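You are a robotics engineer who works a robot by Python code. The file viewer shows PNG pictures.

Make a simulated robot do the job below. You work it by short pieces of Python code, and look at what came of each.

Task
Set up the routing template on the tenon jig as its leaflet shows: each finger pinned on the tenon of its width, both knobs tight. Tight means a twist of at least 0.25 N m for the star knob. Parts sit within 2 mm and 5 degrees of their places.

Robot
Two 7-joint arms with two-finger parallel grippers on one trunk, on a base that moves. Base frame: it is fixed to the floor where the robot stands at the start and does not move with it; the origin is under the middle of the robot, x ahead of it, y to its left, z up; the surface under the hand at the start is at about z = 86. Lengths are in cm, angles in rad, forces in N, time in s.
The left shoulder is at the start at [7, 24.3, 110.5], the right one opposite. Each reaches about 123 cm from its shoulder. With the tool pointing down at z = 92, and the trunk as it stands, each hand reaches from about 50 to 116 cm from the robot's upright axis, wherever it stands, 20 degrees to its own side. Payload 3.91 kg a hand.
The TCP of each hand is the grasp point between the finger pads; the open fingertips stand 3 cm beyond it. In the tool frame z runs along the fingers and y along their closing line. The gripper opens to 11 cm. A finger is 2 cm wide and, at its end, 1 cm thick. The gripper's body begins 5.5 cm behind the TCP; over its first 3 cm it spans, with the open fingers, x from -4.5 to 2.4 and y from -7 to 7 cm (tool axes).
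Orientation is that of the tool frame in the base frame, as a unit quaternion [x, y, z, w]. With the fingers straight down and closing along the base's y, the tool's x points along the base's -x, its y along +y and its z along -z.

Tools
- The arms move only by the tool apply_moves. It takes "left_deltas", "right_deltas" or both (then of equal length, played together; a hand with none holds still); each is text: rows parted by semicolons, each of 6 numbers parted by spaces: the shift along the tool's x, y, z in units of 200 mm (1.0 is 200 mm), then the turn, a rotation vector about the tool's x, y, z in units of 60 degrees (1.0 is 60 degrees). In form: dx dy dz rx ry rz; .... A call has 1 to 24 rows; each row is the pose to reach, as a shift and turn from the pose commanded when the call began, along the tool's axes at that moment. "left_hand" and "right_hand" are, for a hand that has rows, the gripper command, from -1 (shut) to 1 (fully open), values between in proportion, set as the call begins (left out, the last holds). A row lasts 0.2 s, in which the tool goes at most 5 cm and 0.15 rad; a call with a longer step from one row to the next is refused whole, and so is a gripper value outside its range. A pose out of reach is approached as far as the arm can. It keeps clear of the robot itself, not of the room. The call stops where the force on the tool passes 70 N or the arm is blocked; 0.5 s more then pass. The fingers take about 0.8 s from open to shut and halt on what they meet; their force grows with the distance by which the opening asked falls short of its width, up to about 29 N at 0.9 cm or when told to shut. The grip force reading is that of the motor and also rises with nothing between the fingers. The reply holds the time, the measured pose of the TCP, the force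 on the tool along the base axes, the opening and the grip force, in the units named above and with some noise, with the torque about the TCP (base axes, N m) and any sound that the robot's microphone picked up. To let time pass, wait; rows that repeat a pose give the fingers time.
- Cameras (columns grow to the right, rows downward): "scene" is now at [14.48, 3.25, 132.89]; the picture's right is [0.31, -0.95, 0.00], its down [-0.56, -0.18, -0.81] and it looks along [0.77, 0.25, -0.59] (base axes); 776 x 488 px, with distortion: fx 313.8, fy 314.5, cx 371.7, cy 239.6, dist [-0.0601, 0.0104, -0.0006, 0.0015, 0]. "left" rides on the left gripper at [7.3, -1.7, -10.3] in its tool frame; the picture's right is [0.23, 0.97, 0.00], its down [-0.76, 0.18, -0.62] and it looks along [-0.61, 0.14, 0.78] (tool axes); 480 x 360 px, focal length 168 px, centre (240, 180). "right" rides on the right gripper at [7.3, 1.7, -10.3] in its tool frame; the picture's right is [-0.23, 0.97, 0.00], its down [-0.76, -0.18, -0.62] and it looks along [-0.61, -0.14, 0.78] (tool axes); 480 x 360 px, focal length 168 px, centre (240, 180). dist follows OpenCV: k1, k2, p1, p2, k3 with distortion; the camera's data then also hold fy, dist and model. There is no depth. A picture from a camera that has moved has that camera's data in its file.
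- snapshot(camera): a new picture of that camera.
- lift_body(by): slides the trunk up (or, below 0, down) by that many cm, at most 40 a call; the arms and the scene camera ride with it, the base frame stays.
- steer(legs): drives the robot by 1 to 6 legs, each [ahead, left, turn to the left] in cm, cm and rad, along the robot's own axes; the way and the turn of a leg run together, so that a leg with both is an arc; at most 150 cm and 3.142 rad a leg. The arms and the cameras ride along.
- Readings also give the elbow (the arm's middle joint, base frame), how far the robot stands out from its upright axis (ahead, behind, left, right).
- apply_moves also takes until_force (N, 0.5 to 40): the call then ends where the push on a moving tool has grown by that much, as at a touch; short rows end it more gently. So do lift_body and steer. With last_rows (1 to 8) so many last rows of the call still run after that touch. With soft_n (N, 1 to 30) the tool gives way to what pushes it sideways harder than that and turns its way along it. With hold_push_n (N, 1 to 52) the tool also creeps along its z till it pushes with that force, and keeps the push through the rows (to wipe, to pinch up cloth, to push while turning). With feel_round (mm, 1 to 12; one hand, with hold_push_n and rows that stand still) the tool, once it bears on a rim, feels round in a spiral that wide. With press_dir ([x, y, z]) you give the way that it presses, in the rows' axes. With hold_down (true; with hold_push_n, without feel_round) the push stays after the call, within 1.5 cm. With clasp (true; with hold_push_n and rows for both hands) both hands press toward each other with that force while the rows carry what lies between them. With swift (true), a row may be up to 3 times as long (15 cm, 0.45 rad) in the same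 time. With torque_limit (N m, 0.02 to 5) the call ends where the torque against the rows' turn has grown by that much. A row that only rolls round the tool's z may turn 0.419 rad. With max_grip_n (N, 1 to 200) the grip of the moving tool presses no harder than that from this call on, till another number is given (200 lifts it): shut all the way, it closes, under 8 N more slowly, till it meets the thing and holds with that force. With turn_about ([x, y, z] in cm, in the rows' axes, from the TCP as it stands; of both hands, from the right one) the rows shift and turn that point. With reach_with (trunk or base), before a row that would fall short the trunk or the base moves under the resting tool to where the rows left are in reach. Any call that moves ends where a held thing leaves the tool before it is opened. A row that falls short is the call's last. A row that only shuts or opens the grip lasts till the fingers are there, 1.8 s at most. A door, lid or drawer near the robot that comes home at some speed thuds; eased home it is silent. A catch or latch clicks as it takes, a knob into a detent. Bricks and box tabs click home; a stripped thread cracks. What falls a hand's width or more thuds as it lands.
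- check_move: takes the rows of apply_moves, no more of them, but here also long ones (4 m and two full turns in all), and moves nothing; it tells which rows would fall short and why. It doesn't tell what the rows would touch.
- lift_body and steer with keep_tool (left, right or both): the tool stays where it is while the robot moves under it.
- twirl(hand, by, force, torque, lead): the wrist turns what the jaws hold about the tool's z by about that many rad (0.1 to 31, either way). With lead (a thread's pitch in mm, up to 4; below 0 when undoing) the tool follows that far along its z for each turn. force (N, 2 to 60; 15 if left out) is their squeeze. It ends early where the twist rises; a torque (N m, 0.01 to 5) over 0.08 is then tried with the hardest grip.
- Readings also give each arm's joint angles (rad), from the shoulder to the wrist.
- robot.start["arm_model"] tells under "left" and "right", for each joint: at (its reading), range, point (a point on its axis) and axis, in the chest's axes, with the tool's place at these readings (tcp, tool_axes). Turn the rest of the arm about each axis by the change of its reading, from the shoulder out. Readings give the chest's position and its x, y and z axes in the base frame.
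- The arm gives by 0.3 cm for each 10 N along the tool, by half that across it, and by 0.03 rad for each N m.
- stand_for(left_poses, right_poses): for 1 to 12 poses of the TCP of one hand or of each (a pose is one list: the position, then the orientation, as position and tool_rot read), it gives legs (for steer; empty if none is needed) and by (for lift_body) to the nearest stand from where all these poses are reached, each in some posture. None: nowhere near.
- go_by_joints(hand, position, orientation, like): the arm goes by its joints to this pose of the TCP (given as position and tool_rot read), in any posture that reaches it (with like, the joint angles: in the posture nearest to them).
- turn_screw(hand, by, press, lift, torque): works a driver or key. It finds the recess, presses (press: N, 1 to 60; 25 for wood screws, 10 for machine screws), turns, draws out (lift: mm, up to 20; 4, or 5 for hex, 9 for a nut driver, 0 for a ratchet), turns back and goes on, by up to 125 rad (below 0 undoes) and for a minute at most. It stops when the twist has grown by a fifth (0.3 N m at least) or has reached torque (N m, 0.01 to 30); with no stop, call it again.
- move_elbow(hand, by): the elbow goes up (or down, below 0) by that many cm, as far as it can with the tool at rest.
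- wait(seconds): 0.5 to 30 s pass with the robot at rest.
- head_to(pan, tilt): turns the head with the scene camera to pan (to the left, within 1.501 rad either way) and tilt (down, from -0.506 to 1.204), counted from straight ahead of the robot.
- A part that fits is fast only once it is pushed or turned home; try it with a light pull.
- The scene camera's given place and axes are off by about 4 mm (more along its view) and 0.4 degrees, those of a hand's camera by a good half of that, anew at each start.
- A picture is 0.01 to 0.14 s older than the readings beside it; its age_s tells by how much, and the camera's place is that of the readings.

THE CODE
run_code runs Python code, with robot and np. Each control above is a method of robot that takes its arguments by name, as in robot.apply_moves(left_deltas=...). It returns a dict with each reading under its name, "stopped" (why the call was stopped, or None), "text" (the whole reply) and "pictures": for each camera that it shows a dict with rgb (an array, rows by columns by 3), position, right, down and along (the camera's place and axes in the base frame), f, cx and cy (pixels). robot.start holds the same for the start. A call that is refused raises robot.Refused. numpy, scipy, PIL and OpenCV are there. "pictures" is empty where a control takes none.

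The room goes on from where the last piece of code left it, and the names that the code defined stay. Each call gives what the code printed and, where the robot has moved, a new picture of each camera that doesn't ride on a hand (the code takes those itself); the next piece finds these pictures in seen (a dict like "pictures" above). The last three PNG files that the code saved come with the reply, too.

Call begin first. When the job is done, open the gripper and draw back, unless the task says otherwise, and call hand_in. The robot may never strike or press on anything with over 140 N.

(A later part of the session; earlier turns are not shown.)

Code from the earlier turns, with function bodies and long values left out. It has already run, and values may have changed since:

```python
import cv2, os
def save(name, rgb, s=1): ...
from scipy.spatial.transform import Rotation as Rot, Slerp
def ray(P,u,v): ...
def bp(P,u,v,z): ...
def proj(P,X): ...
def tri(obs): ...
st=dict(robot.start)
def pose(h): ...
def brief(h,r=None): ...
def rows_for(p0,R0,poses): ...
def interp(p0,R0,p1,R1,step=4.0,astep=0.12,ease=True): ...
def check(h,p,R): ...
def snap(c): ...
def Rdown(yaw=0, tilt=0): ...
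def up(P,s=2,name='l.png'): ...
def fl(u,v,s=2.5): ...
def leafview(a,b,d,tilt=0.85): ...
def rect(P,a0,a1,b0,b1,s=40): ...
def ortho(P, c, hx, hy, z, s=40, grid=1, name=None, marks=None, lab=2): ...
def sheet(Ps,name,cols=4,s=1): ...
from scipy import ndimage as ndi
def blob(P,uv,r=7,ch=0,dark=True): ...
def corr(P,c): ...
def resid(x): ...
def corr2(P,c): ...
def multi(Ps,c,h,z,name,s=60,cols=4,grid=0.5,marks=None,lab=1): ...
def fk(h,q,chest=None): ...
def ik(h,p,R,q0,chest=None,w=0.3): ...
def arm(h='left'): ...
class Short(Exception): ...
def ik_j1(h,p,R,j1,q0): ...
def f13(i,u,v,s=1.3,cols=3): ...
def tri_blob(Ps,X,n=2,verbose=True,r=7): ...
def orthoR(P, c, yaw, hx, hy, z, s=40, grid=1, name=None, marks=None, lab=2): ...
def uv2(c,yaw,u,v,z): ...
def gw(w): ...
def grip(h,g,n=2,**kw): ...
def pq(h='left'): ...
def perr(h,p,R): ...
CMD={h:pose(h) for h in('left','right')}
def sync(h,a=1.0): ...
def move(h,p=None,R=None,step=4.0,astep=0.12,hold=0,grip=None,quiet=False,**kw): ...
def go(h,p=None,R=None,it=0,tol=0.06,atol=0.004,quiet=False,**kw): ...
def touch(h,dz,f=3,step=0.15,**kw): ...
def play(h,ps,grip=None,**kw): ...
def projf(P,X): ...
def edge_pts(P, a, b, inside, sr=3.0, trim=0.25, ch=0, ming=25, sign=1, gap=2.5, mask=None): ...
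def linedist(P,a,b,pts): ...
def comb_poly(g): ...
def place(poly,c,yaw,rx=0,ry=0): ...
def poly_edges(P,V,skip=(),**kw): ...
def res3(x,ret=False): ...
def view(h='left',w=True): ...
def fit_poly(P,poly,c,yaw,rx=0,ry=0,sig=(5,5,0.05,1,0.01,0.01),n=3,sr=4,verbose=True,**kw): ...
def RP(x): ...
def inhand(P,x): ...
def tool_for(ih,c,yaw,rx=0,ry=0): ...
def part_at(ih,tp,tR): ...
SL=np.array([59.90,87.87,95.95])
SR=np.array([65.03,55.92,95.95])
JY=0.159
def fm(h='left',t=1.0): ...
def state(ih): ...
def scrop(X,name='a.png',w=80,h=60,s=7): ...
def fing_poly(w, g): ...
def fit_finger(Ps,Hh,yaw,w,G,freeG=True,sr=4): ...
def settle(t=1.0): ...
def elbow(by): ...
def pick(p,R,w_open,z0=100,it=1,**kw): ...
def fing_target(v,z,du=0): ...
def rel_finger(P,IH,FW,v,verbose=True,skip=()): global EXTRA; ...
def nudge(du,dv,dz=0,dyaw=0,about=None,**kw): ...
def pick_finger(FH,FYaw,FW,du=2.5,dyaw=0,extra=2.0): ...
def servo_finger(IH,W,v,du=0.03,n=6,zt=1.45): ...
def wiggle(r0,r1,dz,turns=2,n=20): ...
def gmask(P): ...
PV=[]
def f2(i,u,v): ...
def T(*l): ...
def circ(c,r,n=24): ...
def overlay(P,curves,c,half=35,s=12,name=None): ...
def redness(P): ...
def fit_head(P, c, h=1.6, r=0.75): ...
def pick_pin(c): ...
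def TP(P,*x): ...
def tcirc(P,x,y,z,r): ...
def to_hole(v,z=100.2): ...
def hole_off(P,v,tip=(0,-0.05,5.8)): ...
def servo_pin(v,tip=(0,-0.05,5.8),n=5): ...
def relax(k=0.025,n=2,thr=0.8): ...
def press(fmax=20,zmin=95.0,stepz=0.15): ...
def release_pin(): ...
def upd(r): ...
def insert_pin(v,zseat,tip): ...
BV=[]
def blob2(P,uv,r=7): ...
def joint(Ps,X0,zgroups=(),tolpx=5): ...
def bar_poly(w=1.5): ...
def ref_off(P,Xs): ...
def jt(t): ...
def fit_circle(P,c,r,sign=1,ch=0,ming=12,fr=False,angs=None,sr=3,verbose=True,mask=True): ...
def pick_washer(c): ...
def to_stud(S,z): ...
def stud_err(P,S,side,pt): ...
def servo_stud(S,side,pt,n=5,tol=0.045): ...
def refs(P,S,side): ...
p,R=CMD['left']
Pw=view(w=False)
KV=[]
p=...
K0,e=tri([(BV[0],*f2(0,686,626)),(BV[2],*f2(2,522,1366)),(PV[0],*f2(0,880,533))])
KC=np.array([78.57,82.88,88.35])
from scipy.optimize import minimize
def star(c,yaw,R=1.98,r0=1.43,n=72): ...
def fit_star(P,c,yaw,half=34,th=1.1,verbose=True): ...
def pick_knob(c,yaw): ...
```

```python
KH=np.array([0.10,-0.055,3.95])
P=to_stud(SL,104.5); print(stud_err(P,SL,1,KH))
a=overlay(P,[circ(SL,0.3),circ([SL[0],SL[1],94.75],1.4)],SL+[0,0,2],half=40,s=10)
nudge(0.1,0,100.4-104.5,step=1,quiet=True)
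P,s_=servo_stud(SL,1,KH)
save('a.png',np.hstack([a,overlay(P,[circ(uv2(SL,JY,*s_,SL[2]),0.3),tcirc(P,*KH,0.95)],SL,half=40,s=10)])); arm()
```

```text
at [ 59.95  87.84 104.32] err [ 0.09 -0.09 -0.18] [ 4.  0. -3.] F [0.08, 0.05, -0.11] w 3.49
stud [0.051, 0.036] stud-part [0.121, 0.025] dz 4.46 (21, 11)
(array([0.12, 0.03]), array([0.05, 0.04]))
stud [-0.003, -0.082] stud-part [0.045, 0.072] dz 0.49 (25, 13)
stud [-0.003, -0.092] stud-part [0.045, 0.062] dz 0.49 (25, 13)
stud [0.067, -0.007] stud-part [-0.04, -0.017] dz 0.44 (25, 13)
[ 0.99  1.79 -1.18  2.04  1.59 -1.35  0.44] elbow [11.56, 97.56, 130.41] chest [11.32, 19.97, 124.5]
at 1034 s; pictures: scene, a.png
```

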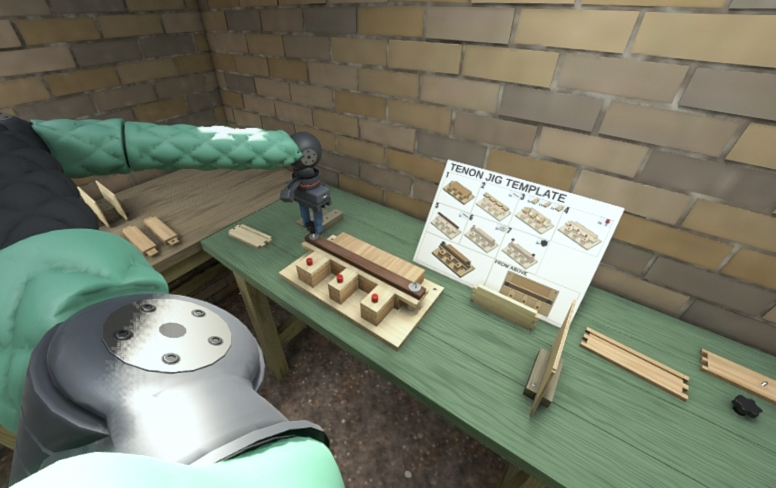

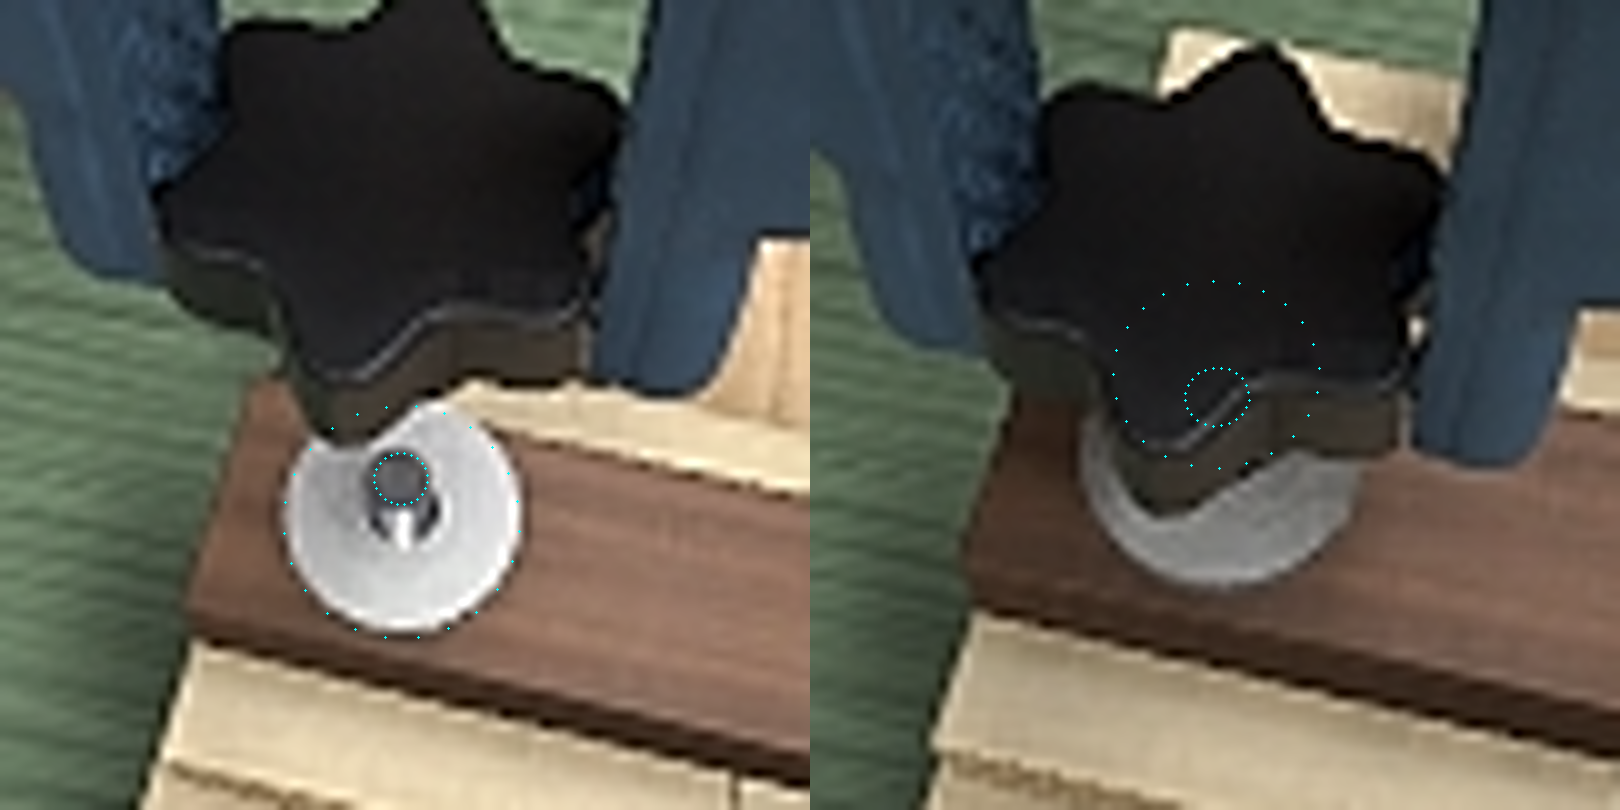

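```python
r=touch('left',1.4,f=4,step=0.08); P=view(); print(fm()); _=stud_err(P,SL,1,KH)
```

```text
left p [60.01 87.99 99.29] z [-0.0, 0.004, -1.0] y [-0.156, 0.988, 0.004] F [0.2, -0.2, -0.7] T [-0.03, -0.03, 0.03] w 3.49 gf 27.5 stop stopped in row 14 (left hand): the force on the tool changed by as much as was asked; the commanded pose now lies on the row's line, as far along as the tool got
(array([ 1.11, -1.47, -1.38]), array([-0.06, -0.01,  0.  ]))
stud [0.055, 0.064] stud-part [-0.001, -0.022] dz -0.54 (26, 13)
at 1039 s; pictures: scene
```

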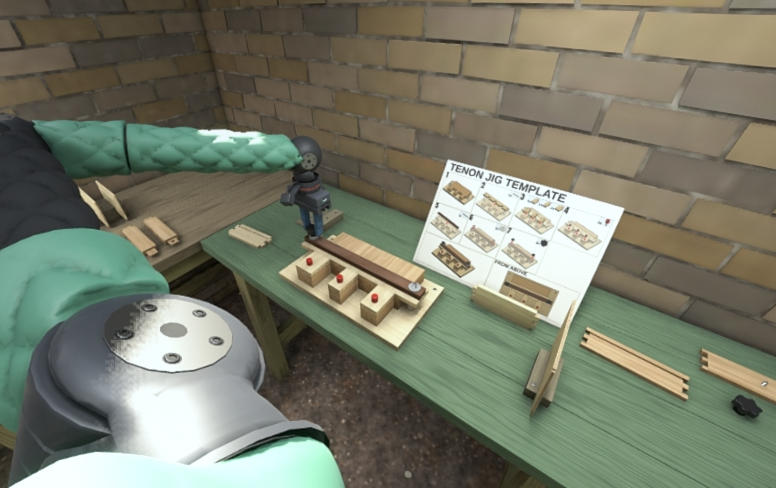

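```python
def rep(tag=''):
    f,t=fm(t=0.5); p,R=pose('left'); print(tag,'p',p,'cmdz',CMD['left'][0][2].round(2),'j7',round(st['left_joint angles'][6],2),'F',f,'T',t,'w',st['left_gripper_width']); return f,t
def turn(ang,ax=(0,0),pitch=0.125,da=0.14,dz=0,**kw):
    # ang>0: clockwise seen from above; ax: knob axis in tool x,y
    p,R=CMD['left']; n=int(np.ceil(abs(ang)/da)); c=p+R.apply([ax[0],ax[1],0]); ps=[]
    for i in range(n):
        a=ang*(i+1)/n; Rn=Rot.from_euler('z',-a)*R
        ps.append((c-Rn.apply([ax[0],ax[1],0])-[0,0,pitch*a/2/np.pi+dz*(i+1)/n],Rn))
    r=play('left',ps,**kw)
    if r['stopped']: print('STOP',r['stopped'])
    return r
print(relax()); p,R=CMD['left']; move('left',p-[0,0,0.15],R,quiet=True); rep('press')
for i in range(3):
    r=turn(1.0,ax=(0.1,0.01),torque_limit=0.15); rep()
    if r['stopped']: break
```

```text
[-0.62 -0.51 -1.25]
press p [60.01 87.99 99.29] cmdz 99.14 j7 0.44 F [-1.91  1.61  3.49] T [0.03 0.07 0.04] w 3.49
 p [59.9  87.9  99.37] cmdz 99.12 j7 -0.56 F [-2.06  0.65  3.36] T [ 0.   -0.04  0.04] w 3.49
 p [59.85 87.88 99.3 ] cmdz 99.1 j7 -1.56 F [-5.67 -1.61  0.66] T [ 0.02 -0.08  0.05] w 3.49
 p [59.78 87.95 99.33] cmdz 99.08 j7 -2.56 F [-6.49  0.49  3.62] T [ 0.01  0.06 -0.02] w 3.49
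at 1049 s; pictures: scene
```

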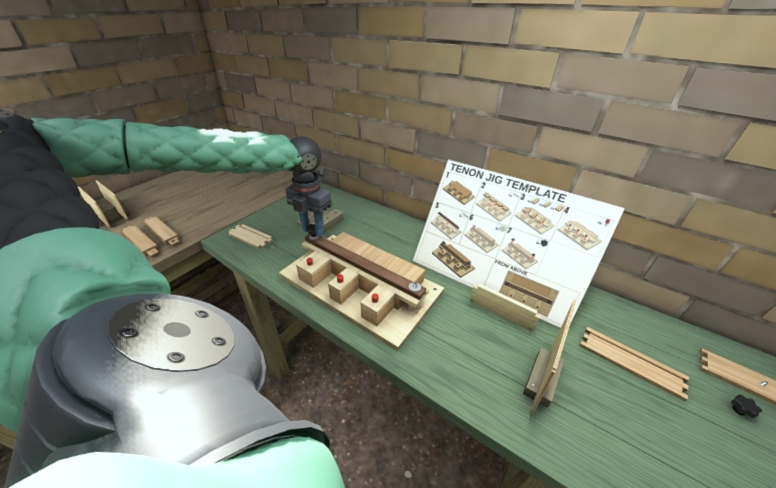

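```python
print(relax(k=0.02,n=4)); rep()
p,R=CMD['left']; z0=p[2]
move('left',[p[0],p[1],99.5],R,step=0.1,quiet=True); rep('pull')
move('left',[p[0],p[1],z0+0.1],R,step=0.1,quiet=True); rep('back'); print(CMD['left'][0])
```

```text
[ 1.72 -1.27  3.16]
 p [59.78 87.95 99.33] cmdz 99.08 j7 -2.56 F [-0.7   0.03  3.4 ] T [ 0.03 -0.02  0.04] w 3.49
pull p [59.78 87.95 99.33] cmdz 99.5 j7 -2.56 F [-2.07 -0.96 -7.01] T [ 0.   -0.04  0.04] w 3.49
back p [59.78 87.95 99.33] cmdz 99.18 j7 -2.56 F [-1.9  -0.19 -1.78] T [-0.04  0.01  0.03] w 3.49
[59.69 87.95 99.18]
at 1056 s; pictures: scene
```

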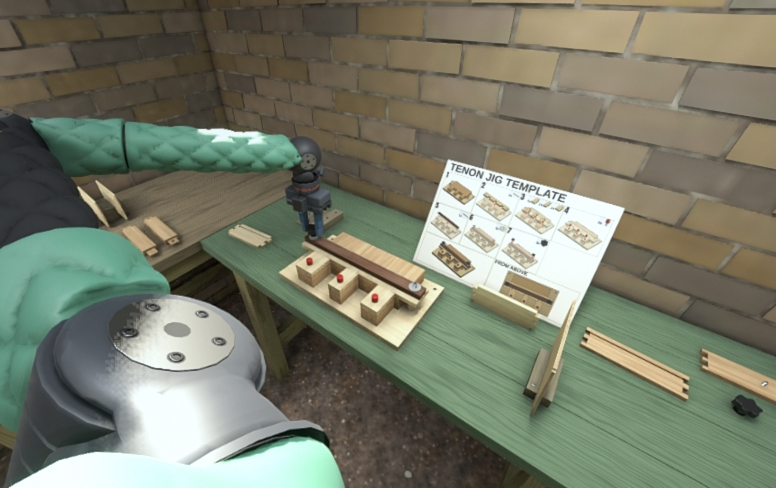

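```python
def roll_free(ang):
    p,R=CMD['left']; n=int(np.ceil(abs(ang)/0.38))
    return play('left',[(p,Rot.from_euler('z',-ang*(i+1)/n)*R) for i in range(n)])
def regrip(back=5*np.pi/3,center=None):
    r=upd(robot.apply_moves(left_deltas='0 0 0 0 0 0',left_hand=gw(5.4)))
    if center is not None: move('left',center,CMD['left'][1],quiet=True)
    r=roll_free(-back); assert not r['stopped'] and 'out of reach' not in r['text'],r['text']
    settle(0.5)
    upd(robot.apply_moves(left_deltas='0 0 0 0 0 0; 0 0 0 0 0 0',left_hand=-1))
    relax(k=0.018,n=3,thr=1.5); f,t=rep('grip'); assert 3.3<st['left_gripper_width']<3.75
p,R=CMD['left']; c=p+R.apply([0.11,0,0])
regrip(center=c)
for k in range(2):
    r=turn(5*np.pi/6,torque_limit=0.15); f,t=rep('turn')
    if r['stopped']: break
    relax(k=0.018,n=2,thr=1.5)
P=view(w=False); up(P,2,'a.png')
```

```text
grip p [59.9  88.05 99.3 ] cmdz 99.18 j7 2.68 F [-1.16  1.73  1.74] T [0.   0.   0.03] w 3.48
turn p [59.86 87.98 99.32] cmdz 99.13 j7 0.06 F [ 0.36 -1.04  1.37] T [ 0.04 -0.04 -0.07] w 3.48
turn p [59.81 87.99 99.27] cmdz 99.08 j7 -2.57 F [-2.05  1.26  1.45] T [ 0.02  0.   -0.02] w 3.48
at 1076 s; pictures: scene, a.png
```

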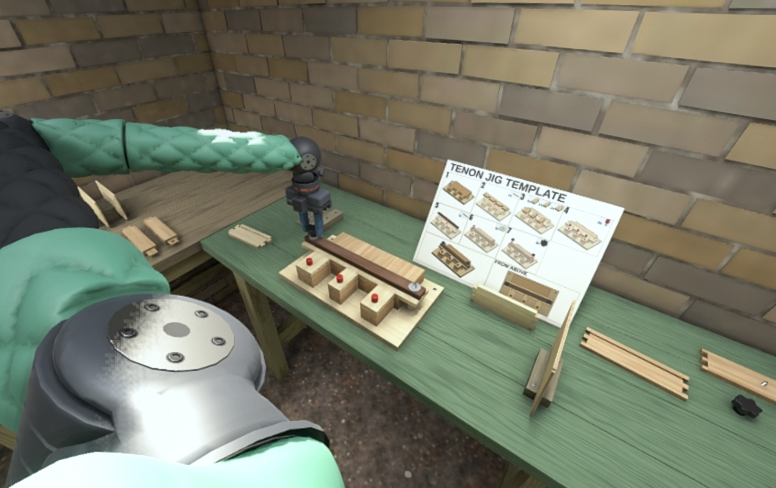

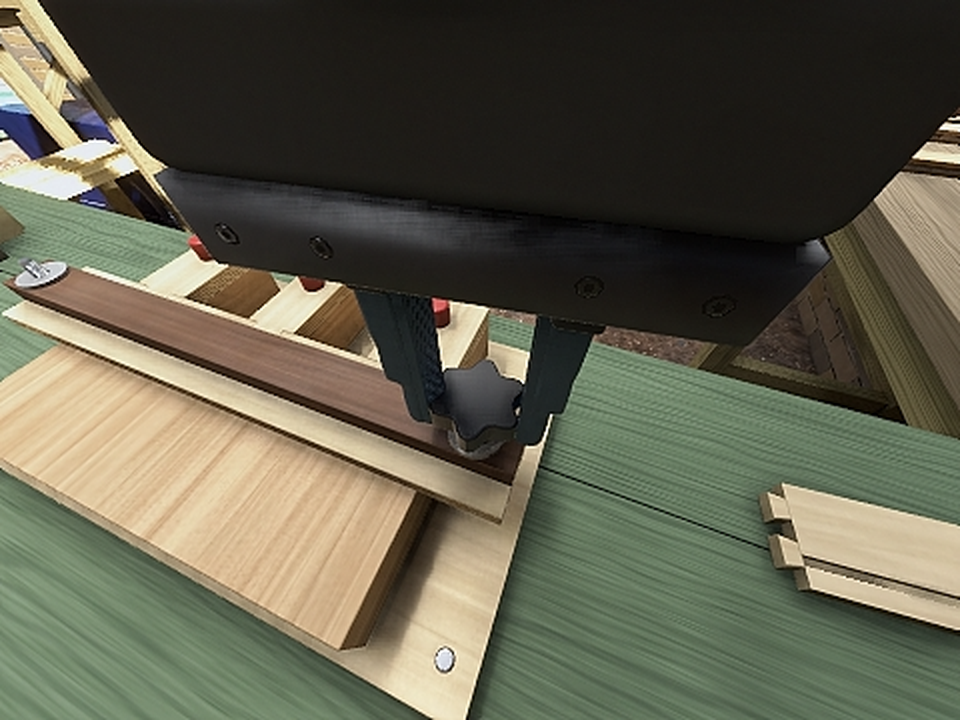

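```python
def strokes(n):
    for s_i in range(n):
        regrip()
        for k in range(2):
            r=turn(5*np.pi/6,torque_limit=0.15); f,t=rep('turn')
            if r['stopped']: return r
            relax(k=0.018,n=2,thr=1.5)
            if abs(f[2])>4:
                p,R=CMD['left']; move('left',p+[0,0,0.025*(f[2]-1)],R,quiet=True)
r=strokes(6)
```

```text
grip p [59.88 88.04 99.13] cmdz 99.08 j7 2.67 F [ 1.29 -0.83  1.77] T [-0.01 -0.04 -0.03] w 3.5
turn p [59.89 88.03 99.08] cmdz 99.02 j7 0.05 F [ 2.12 -1.12  0.88] T [-0.15 -0.17 -0.05] w 3.5
turn p [59.95 88.07 99.16] cmdz 98.97 j7 -2.56 F [-1.88  1.31  1.92] T [ 0.02 -0.02 -0.03] w 3.5
grip p [59.88 88.06 99.07] cmdz 98.97 j7 2.68 F [-1.06  0.14 -0.25] T [-0.01 -0.03  0.  ] w 3.48
turn p [59.87 88.07 99.02] cmdz 98.92 j7 0.06 F [-2.01  0.1  -0.03] T [ 0.01 -0.05 -0.04] w 3.48
turn p [59.95 88.05 98.95] cmdz 98.87 j7 -2.57 F [ 1.58 -2.12  0.1 ] T [ 0.03 -0.06  0.05] w 3.48
grip p [59.87 88.1  98.97] cmdz 98.87 j7 2.68 F [-1.16 -0.11 -0.3 ] T [ 0.   -0.05  0.02] w 3.51
turn p [59.98 88.06 98.9 ] cmdz 98.82 j7 0.06 F [ 0.71  2.55 -0.02] T [ 0.06 -0.04  0.04] w 3.51
turn p [60.   88.05 98.85] cmdz 98.76 j7 -2.56 F [-2.62  0.32  0.61] T [-0.01 -0.06  0.07] w 3.51
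grip p [59.9  87.92 98.82] cmdz 98.76 j7 2.68 F [-1.23 -0.01  0.42] T [ 0.   -0.01 -0.01] w 3.49
STOP stopped in row 19 (left hand): the torque grew by the amount asked; the commanded pose is now the measured one
turn p [59.88 88.03 98.76] cmdz 98.76 j7 0.16 F [-0.9   0.11  0.13] T [ 0.04 -0.01 -0.07] w 3.49
at 1151 s; pictures: scene
```

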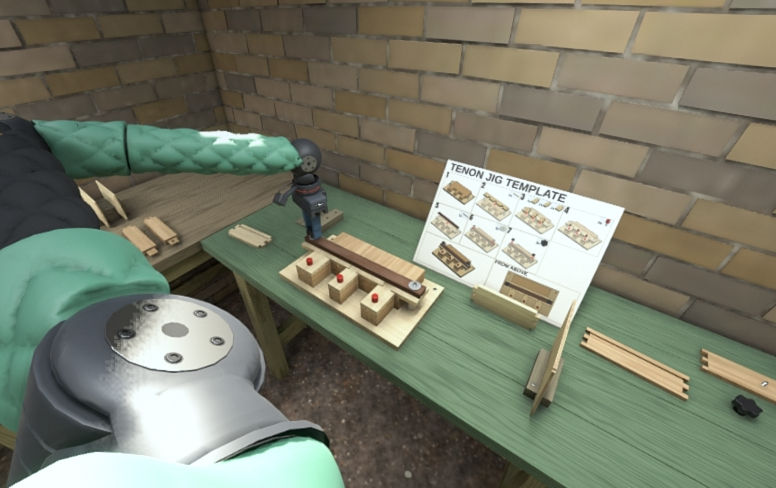

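```python
def tz(n=4):
    T=[]
    for i in range(n):
        r=upd(robot.wait(seconds=0.5)); T.append(r['left_wrist_torque'][2])
    return np.mean(T)
def tighten(target=0.42,da=0.04,nmax=30):
    for i in range(nmax):
        r=turn(da,torque_limit=0.7); t=tz(2); print(i,'j7',round(st['left_joint angles'][6],3),'Tz',round(t,3),'F',st['left_mean force'],'w',st['left_gripper_width'])
        if abs(t)>target or r['stopped']: break
    return t
t=tighten(nmax=14); P=view(w=False); overlay(P,[],TP(P,0,0,2),half=40,s=10,name='a.png')
```

```text
0 j7 0.129 Tz 0.06 F [-2.01, 0.03, -0.06] w 3.49
1 j7 0.087 Tz 0.07 F [-2.37, 0.24, 0.0] w 3.49
2 j7 0.045 Tz 0.08 F [-2.1, 0.27, -0.51] w 3.49
3 j7 0.003 Tz 0.065 F [-2.22, 0.36, -0.36] w 3.49
4 j7 -0.035 Tz 0.05 F [-2.3, 0.36, 0.17] w 3.49
5 j7 -0.073 Tz 0.08 F [-2.15, 0.68, -0.03] w 3.49
6 j7 -0.115 Tz 0.08 F [-2.35, 0.41, -0.14] w 3.49
7 j7 -0.155 Tz 0.07 F [-1.72, 0.87, 1.85] w 3.49
8 j7 -0.194 Tz 0.06 F [-2.26, 0.16, 0.09] w 3.49
9 j7 -0.234 Tz 0.1 F [-1.97, 0.22, -0.18] w 3.49
10 j7 -0.276 Tz 0.08 F [1.47, -1.83, 0.12] w 3.49
11 j7 -0.314 Tz 0.085 F [0.96, -1.63, -0.1] w 3.49
12 j7 -0.354 Tz 0.095 F [-1.8, -0.03, 0.05] w 3.49
13 j7 -0.394 Tz 0.08 F [-2.42, 0.59, 0.38] w 3.49
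at 1172 s; pictures: scene, a.png
```

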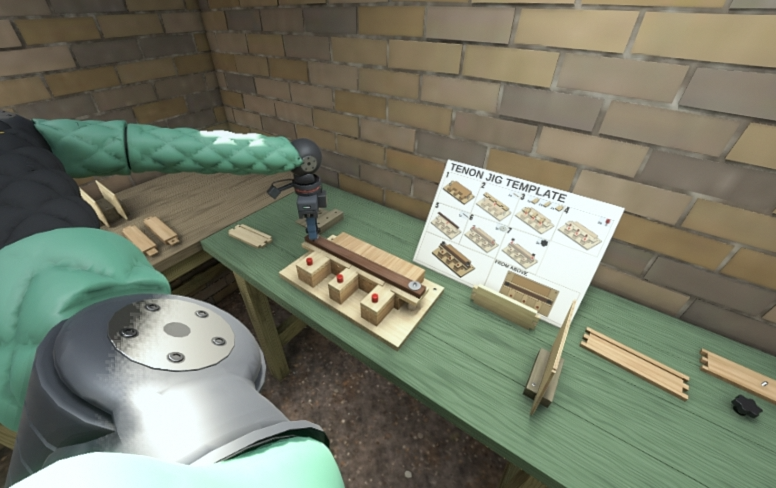

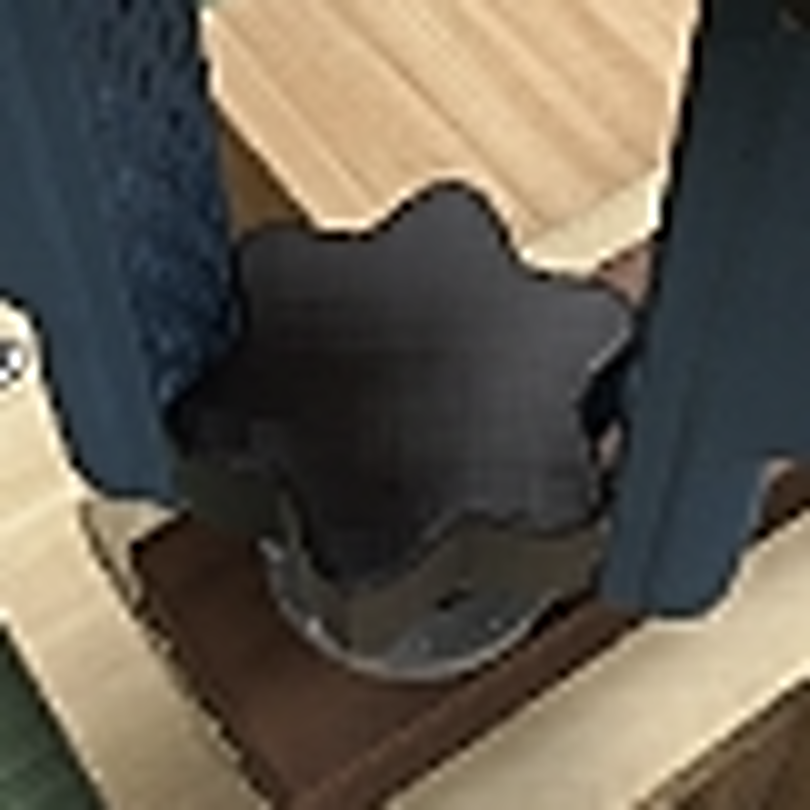

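```python
relax(k=0.018,n=2,thr=1.5)
t=tighten(da=0.08,nmax=24); P=view(w=False); overlay(P,[],TP(P,0,0,2),half=40,s=10,name='a.png')
```

```text
0 j7 -0.475 Tz 0.055 F [1.39, -2.17, 0.07] w 3.49
1 j7 -0.55 Tz 0.085 F [-2.05, -0.12, 0.35] w 3.49
2 j7 -0.635 Tz 0.095 F [-2.47, 0.09, 0.32] w 3.49
3 j7 -0.712 Tz 0.095 F [-2.54, 0.8, 0.03] w 3.49
4 j7 -0.796 Tz 0.085 F [-2.21, 0.81, -0.02] w 3.49
5 j7 -0.873 Tz 0.1 F [-2.17, 0.4, -0.28] w 3.49
6 j7 -0.951 Tz 0.105 F [-2.01, 0.73, -0.08] w 3.49
7 j7 -1.031 Tz 0.125 F [-2.17, 0.56, -0.4] w 3.49
STOP stopped in row 1 (left hand): the torque grew by the amount asked; the commanded pose is now the measured one
8 j7 -1.086 Tz 0.055 F [-2.25, 0.2, -0.07] w 3.53
at 1188 s; pictures: scene, a.png
```

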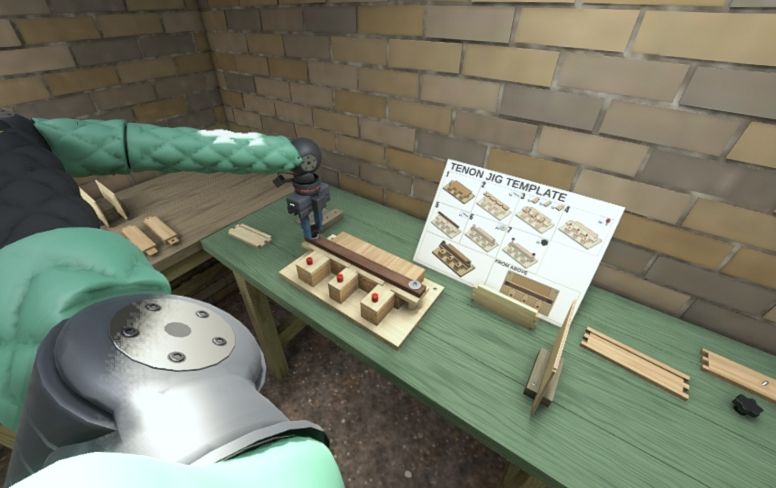

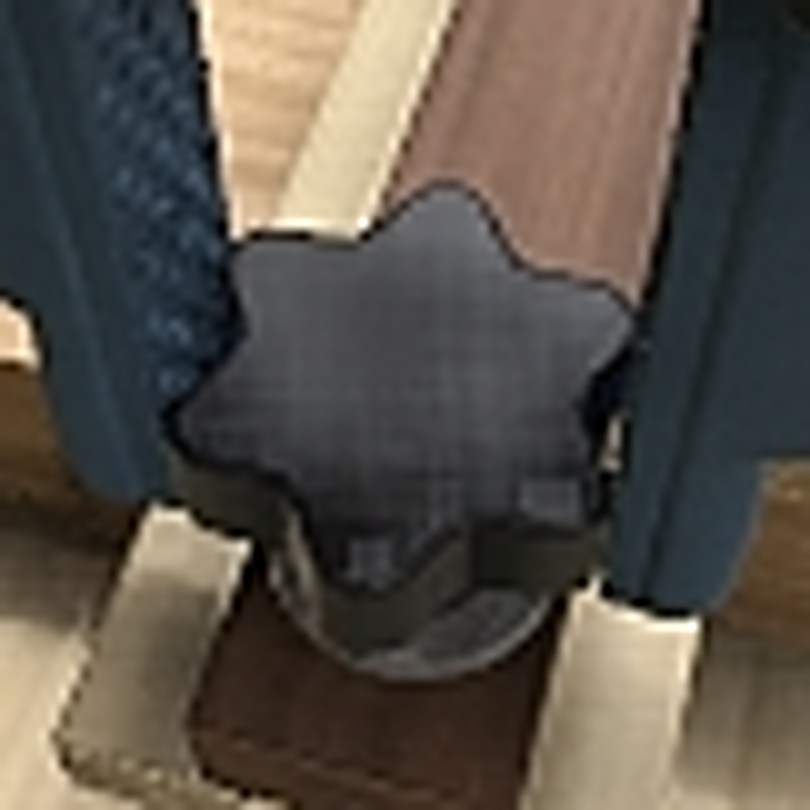

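```python
t=tighten(target=0.45,da=0.008,nmax=10); print(tz(4),st['left_joint angles'][6],st['left_gripper_width'])
```

```text
0 j7 -1.087 Tz 0.25 F [1.44, -2.42, -0.12] w 3.53
1 j7 -1.089 Tz 0.555 F [1.59, -2.35, 0.19] w 3.53
0.56 -1.089 3.53
at 1194 s; pictures: scene
```

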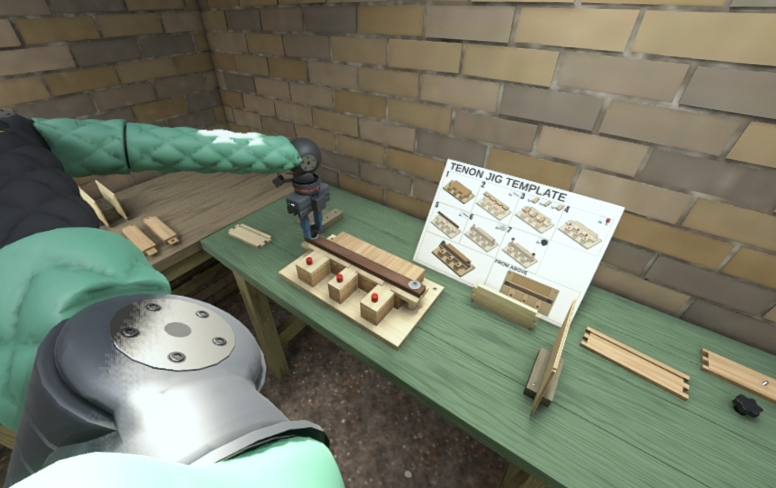

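```python
turn(-0.008); print(tz(1))
grip('left',gw(5.6),3); p,R=CMD['left']; go('left',p+[0,0,10],R,step=1.5,quiet=True)
go('left',[62,70,114],Rdown(0),quiet=True); arm()
r=upd(robot.head_to(pan=0.0,tilt=0.6))
if st['left_joint angles'][0]<1.0: print('j1 low')
go('left',[72,40,116],Rdown(-0.3),quiet=True); arm()
go('left',[82,6,114],Rdown(-0.3)); arm()
go('left',[90,-3,99],Rdown(-0.3),step=2.5); arm(); Pk=view(w=False)
KC=np.array([91.3,-5.0,88.45]); ortho(Pk,KC,3.5,3.5,88.45,100,grid=0.5,lab=1,name='a.png'); up(Pk,2,'b.png')
```

```text
0.32
left p [59.9  87.97 98.82] z [-0.001, -0.007, -1.0] y [0.98, 0.198, -0.002] F [0.8, -0.7, 0.0] T [-0.02, 0.02, -0.01] w 5.6 gf 0.1 stop None
[ 1.02  1.58 -0.82  2.25  1.7  -1.72  0.68] elbow [20.72, 98.32, 125.18] chest [11.34, 19.97, 124.21]
[ 1.51  0.93 -1.27  2.19  1.69 -1.8   0.97] elbow [53.29, 85.22, 123.6] chest [11.75, 19.74, 124.38]
at [ 82.02   5.91 113.71] err [ 0.02 -0.09 -0.29] [-2.  2. -1.] F [-0.03, 0.02, 0.05] w 5.6
[ 1.6   0.27 -1.44  1.71  1.61 -1.7   1.14] elbow [71.07, 55.06, 126.6] chest [11.9, 19.42, 124.5]
at [90.03 -3.15 98.86] err [ 0.03 -0.15 -0.14] [ 4. -1.  1.] F [0.17, 0.18, 0.28] w 5.6
[ 1.46  0.07 -1.53  1.37  1.45 -1.57  0.99] elbow [71.78, 44.59, 118.84] chest [11.91, 19.16, 124.55]
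at 1215 s; pictures: scene, a.png, b.png
```

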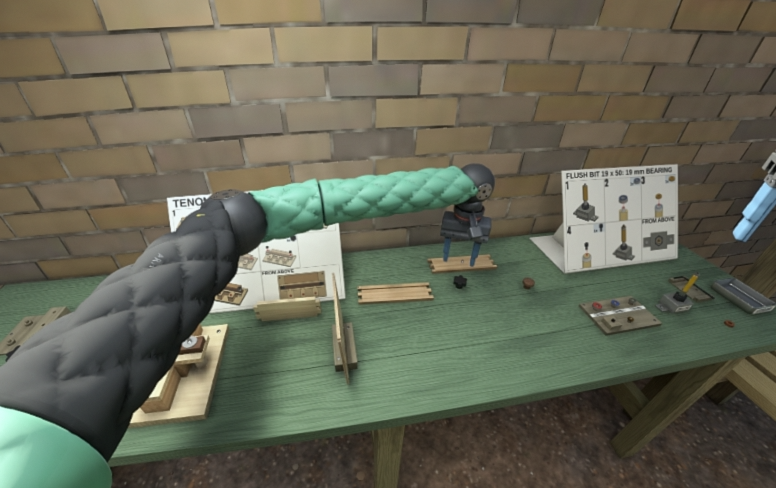

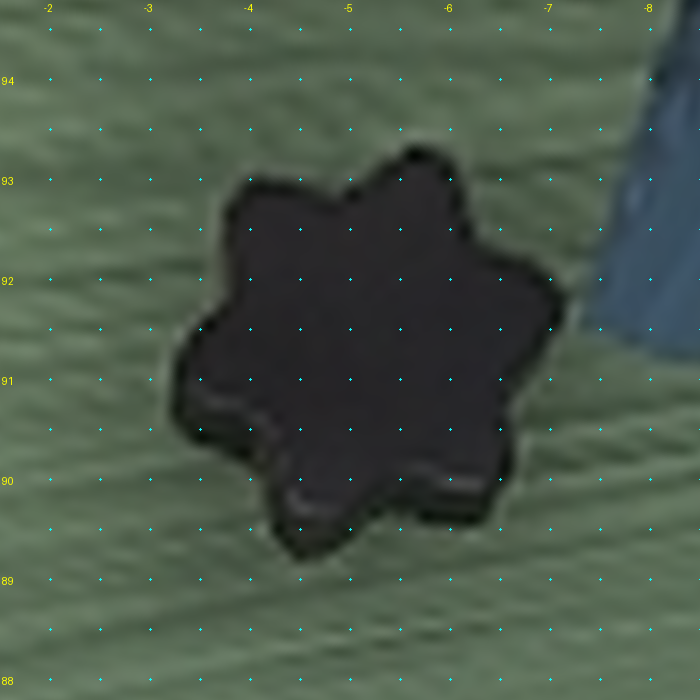

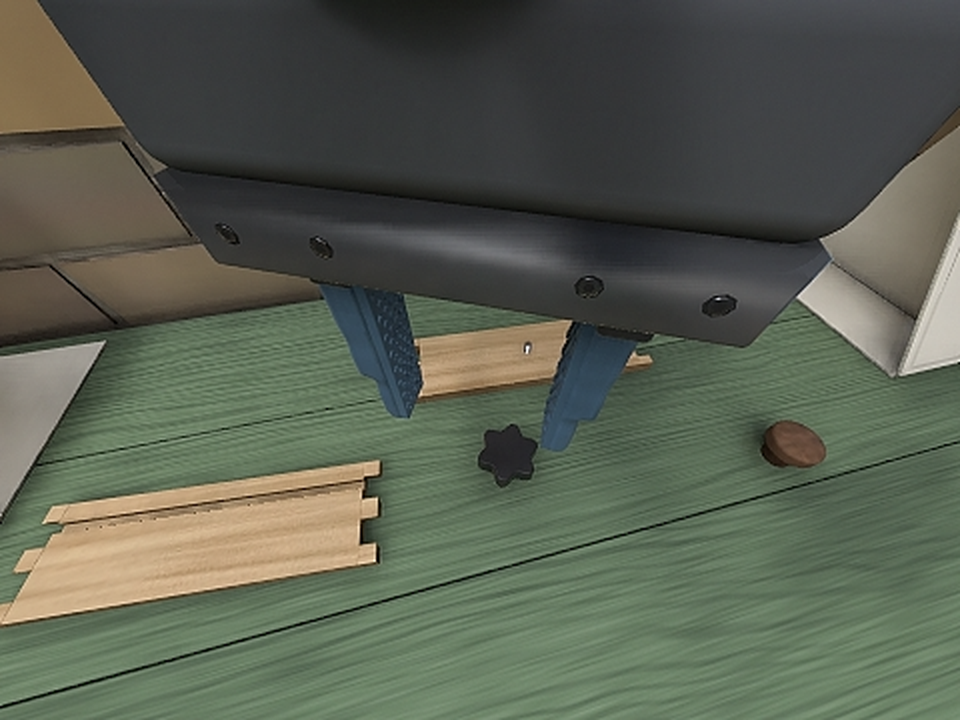

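```python
elbow(8)
KH2=pick_knob(np.array([91.42,-5.15,88.52]),-0.30); arm()
```

```text
[ 1.61  0.06 -1.75  1.37  1.64 -1.41  1.  ] elbow [72.15, 44.01, 126.84] chest [11.97, 19.14, 124.6]
at [91.33 -5.2  92.89] err [-0.09 -0.05 -0.11] [ 4. -1.  1.] F [-0.1, 0.2, 0.01] w 5.6
star [91.431, -5.146, -0.322] 120.2
left p [91.55 -5.06 89.82] z [-0.002, 0.002, -1.0] y [0.316, 0.949, 0.002] F [0.0, -0.4, -0.1] T [0.03, -0.02, -0.01] w 3.49 gf 11.0 stop None
left p [91.49 -4.98 89.93] z [-0.004, 0.003, -1.0] y [0.316, 0.949, 0.001] F [-0.1, -0.3, -0.4] T [-0.02, 0.02, -0.04] w 3.49 gf 27.5 stop None
(array([-0.1 ,  0.18, -0.13]), array([0.03, 0.02, 0.  ]))
star [91.316, -5.114, -0.325] 138.0
in hand [ 0.09 -0.02  1.36]
left p [91.45 -4.99 93.9 ] z [-0.005, 0.005, -1.0] y [0.32, 0.948, 0.003] F [0.1, -0.7, -0.8] T [0.0, -0.02, -0.04] w 3.49 gf 27.8 stop None
(array([-0.15,  0.2 , -0.7 ]), array([ 0.02, -0.03,  0.02]))
star [91.525, -5.071, -0.335] 754.4
in hand [-0.07  0.06  1.36] yaw -0.012786028216214329
[ 1.57  0.01 -1.78  1.27  1.62 -1.37  0.93] elbow [72.04, 40.74, 123.46] chest [11.9, 19.2, 124.27]
at 1234 s; pictures: scene, a.png
```

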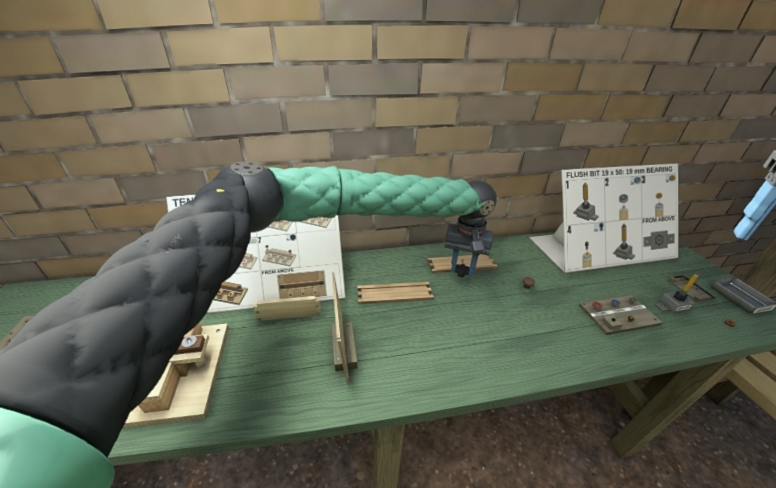

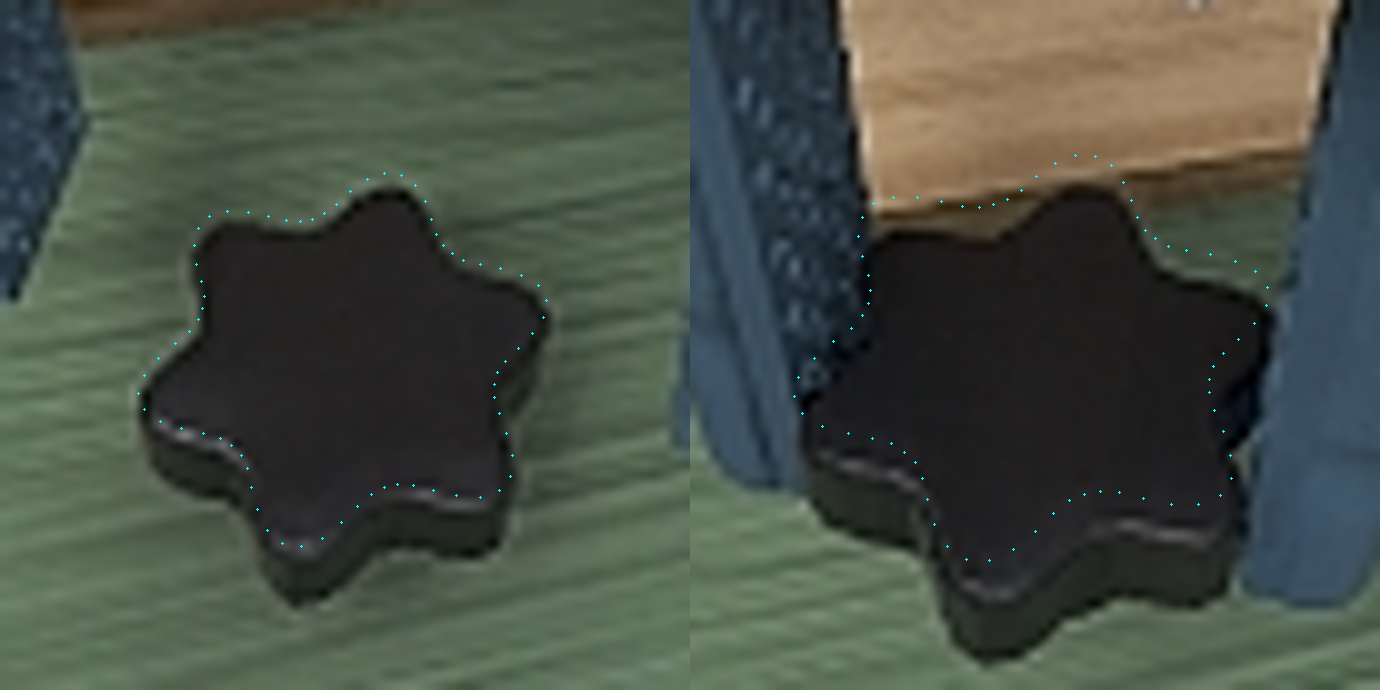

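```python
KH=np.array([0.16,-0.05,3.95])
go('left',[88,-2,112],CMD['left'][1],step=3,quiet=True); go('left',[72,35,114],Rdown(0),quiet=True)
r=upd(robot.head_to(pan=0.6,tilt=0.65))
go('left',[65,56,110],Rdown(JY),quiet=True); arm()
P=to_stud(SR,104.5); d,_=stud_err(P,SR,-1,KH)
a=overlay(P,[circ(uv2(SR,JY,*_,SR[2]),0.3),circ([SR[0],SR[1],94.75],1.4)],SR+[0,0,2],half=40,s=10)
nudge(0.8*d[0],0.8*d[1],100.4-104.5,step=1,quiet=True)
P,s_=servo_stud(SR,-1,KH)
r=touch('left',1.5,f=4,step=0.08); P=view(); print(fm()); _=stud_err(P,SR,-1,KH)
save('a.png',np.hstack([a,overlay(P,[],SR,half=40,s=10)])); arm()
```

```text
[ 1.83  1.33 -1.74  2.33  1.66 -1.58  1.15] elbow [33.78, 95.88, 128.39] chest [11.61, 19.91, 124.63]
at [ 65.02  55.95 104.47] err [ 0.03 -0.03 -0.03] [ 0.  0. -3.] F [-0.06, 0.14, -0.36] w 3.49
stud [0.059, -0.079] stud-part [0.308, 0.059] dz 4.7 (20, 30)
stud [0.268, 0.01] stud-part [0.062, 0.007] dz 0.37 (20, 35)
stud [0.272, 0.013] stud-part [0.01, -0.008] dz 0.37 (21, 35)
left p [65.28 56.18 99.19] z [-0.004, -0.0, -1.0] y [-0.156, 0.988, 0.0] F [-2.4, -1.1, 0.4] T [0.03, 0.12, -0.01] w 3.49 gf 27.3 stop stopped in row 17 (left hand): the force on the tool changed by as much as was asked; the commanded pose now lies on the row's line, as far along as the tool got
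(array([-2.26, -0.45,  0.17]), array([-0.01,  0.08,  0.01]))
stud [0.249, -0.108] stud-part [0.079, -0.026] dz -0.61 (26, 36)
[ 1.65  1.32 -1.81  2.31  1.47 -1.43  1.15] elbow [35.05, 95.58, 125.51] chest [11.59, 19.79, 125.08]
at 1264 s; pictures: scene, a.png
```

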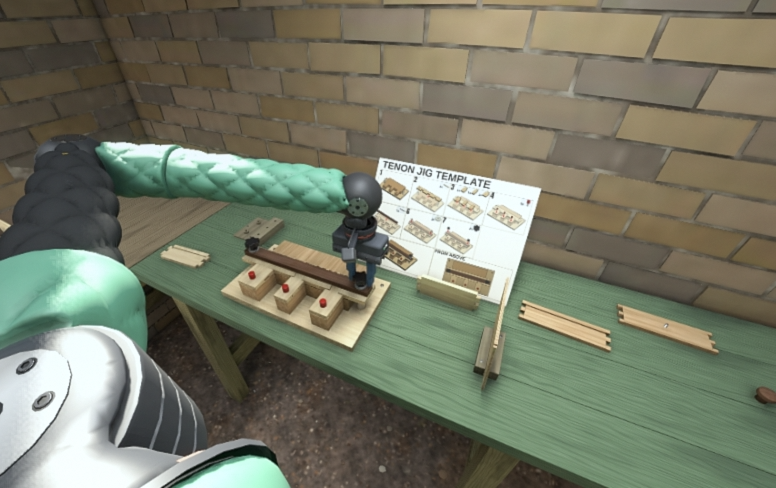

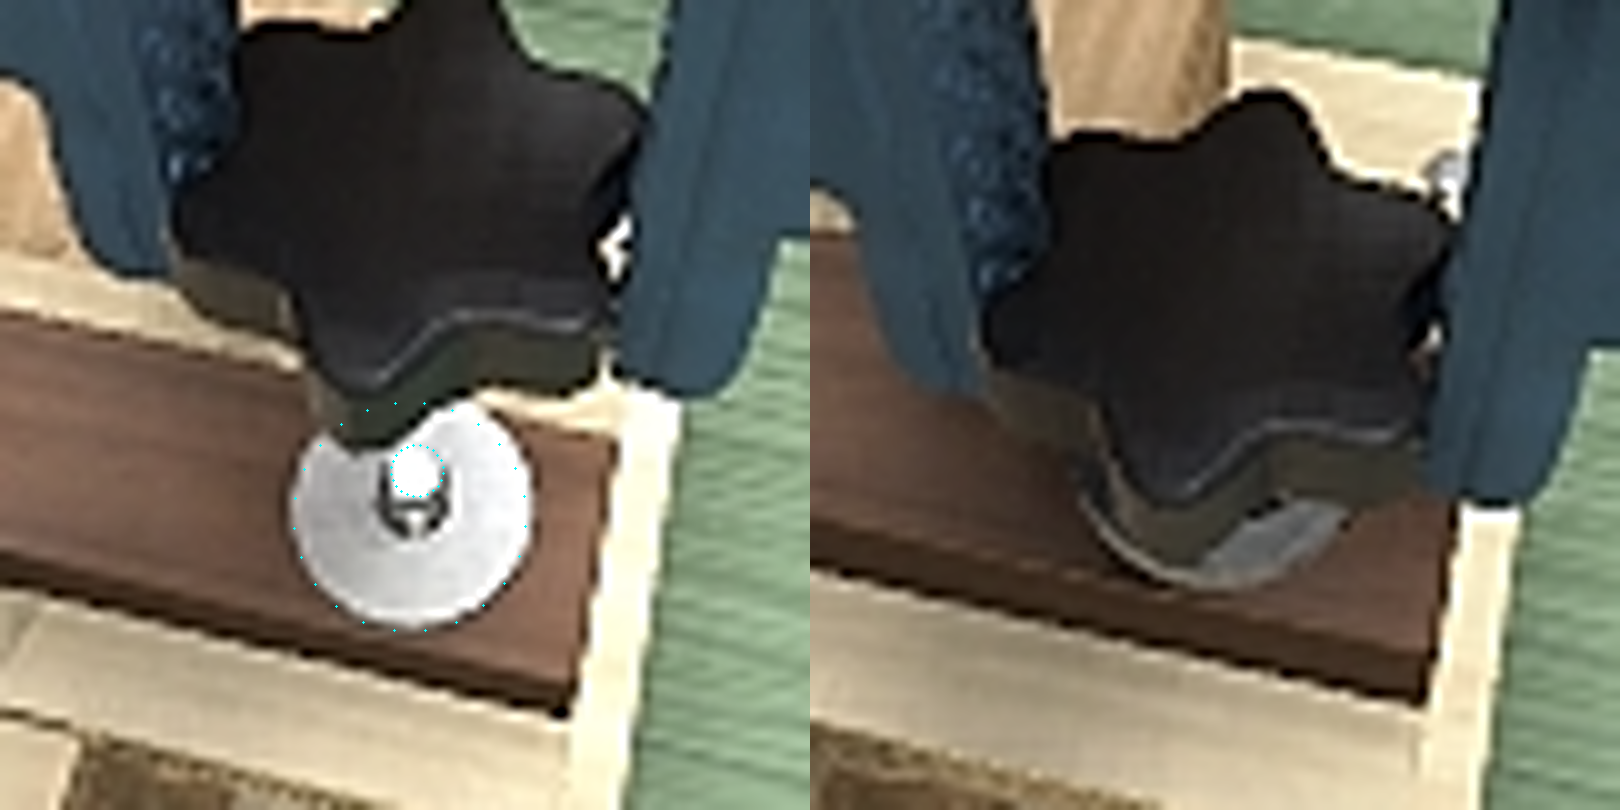

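```python
print(relax(k=0.02,n=3)); p,R=CMD['left']; move('left',p-[0,0,0.15],R,quiet=True); rep('press')
for i in range(4):
    r=turn(0.95,ax=(0.16,0.0),torque_limit=0.2); rep()
    if r['stopped']: break
    relax(k=0.018,n=2,thr=1.5)
p,R=CMD['left']; z0=p[2]
move('left',p+[0,0,0.4],R,step=0.1,quiet=True); f,t=rep('pull')
move('left',p+[0,0,0.05],R,step=0.1,quiet=True); rep('back')
```

```text
[-0.76 -0.69 -0.16]
press p [65.28 56.18 99.19] cmdz 99.04 j7 1.16 F [0.76 1.47 5.12] T [0.01 0.11 0.02] w 3.49
 p [65.29 55.76 99.26] cmdz 99.02 j7 0.21 F [-1.78 -2.93  4.61] T [-0.02 -0.01  0.05] w 3.49
 p [64.98 55.77 99.19] cmdz 99.0 j7 -0.73 F [-1.33 -2.02  4.83] T [-0.03  0.    0.07] w 3.49
 p [64.85 55.84 99.29] cmdz 98.98 j7 -1.68 F [-4.6   1.37  5.42] T [-0.02  0.01  0.06] w 3.49
 p [64.71 56.31 99.16] cmdz 98.96 j7 -2.64 F [0.03 2.88 6.29] T [0.01 0.05 0.07] w 3.49
pull p [64.71 56.31 99.16] cmdz 99.36 j7 -2.64 F [ 2.18 -0.53 -5.68] T [0.   0.01 0.03] w 3.49
back p [64.71 56.32 99.16] cmdz 99.01 j7 -2.64 F [ 3.89 -1.32  0.82] T [-0.06 -0.03  0.03] w 3.49
at 1286 s; pictures: scene
```

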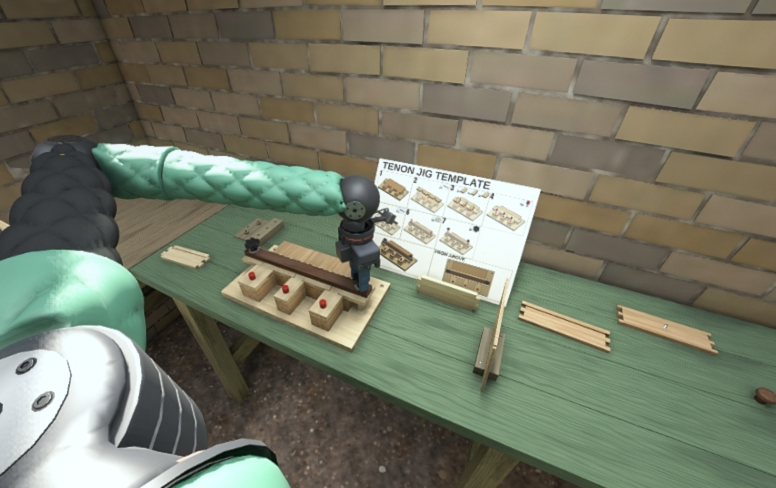

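```python
relax(k=0.018,n=3,thr=1.2)
p,R=CMD['left']; c=p+R.apply([0.27,0,0]); print(p,c)
regrip(center=c)
for k in range(2):
    r=turn(5*np.pi/6,torque_limit=0.2); f,t=rep('turn')
    assert not r['stopped']
    relax(k=0.018,n=2,thr=1.5)
r=strokes(5)
```

```text
[64.78 56.18 99.01] [65.02 56.05 99.01]
grip p [65.07 56.1  99.09] cmdz 99.01 j7 2.6 F [ 3.83 -0.83  0.23] T [-0.17  0.39  0.03] w 3.5
turn p [65.05 56.15 99.04] cmdz 98.96 j7 -0.02 F [1.1  1.21 3.04] T [ 0.01 -0.03  0.07] w 3.5
turn p [65.01 55.96 98.94] cmdz 98.91 j7 -2.65 F [ 0.46 -3.39  1.57] T [0.09 0.24 0.02] w 3.5
grip p [65.09 56.08 98.98] cmdz 98.91 j7 2.59 F [-1.98 -0.62  0.17] T [-0.05  0.02 -0.01] w 3.49
turn p [65.05 56.14 98.87] cmdz 98.86 j7 -0.02 F [-3.   -0.51  0.23] T [ 0.02 -0.01  0.04] w 3.49
turn p [65.06 56.12 98.82] cmdz 98.81 j7 -2.64 F [ 3.95 -1.9  -0.05] T [-0.06 -0.04  0.09] w 3.49
grip p [65.03 55.93 98.65] cmdz 98.81 j7 2.59 F [-1.18 -0.62 -0.31] T [-0.03  0.01  0.05] w 3.48
turn p [65.03 55.96 98.6 ] cmdz 98.75 j7 -0.02 F [-3.48 -1.08  0.17] T [-0.02 -0.04  0.03] w 3.48
turn p [65.   55.88 98.68] cmdz 98.7 j7 -2.64 F [2.1  0.62 0.08] T [-0.03 -0.03 -0.07] w 3.48
grip p [64.97 56.09 98.71] cmdz 98.7 j7 2.59 F [1.38 1.22 0.  ] T [ 0.01 -0.06 -0.03] w 3.49
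turn p [65.06 55.89 98.75] cmdz 98.65 j7 -0.02 F [ 1.75 -2.98  0.33] T [-0.01 -0.01  0.07] w 3.49
STOP stopped in row 19 (left hand): the torque grew by the amount asked; the commanded pose is now the measured one
turn p [65.03 55.93 98.7 ] cmdz 98.7 j7 -2.61 F [-3.27  0.09  0.66] T [-0.03 -0.02 -0.03] w 3.49
at 1377 s; pictures: scene
```

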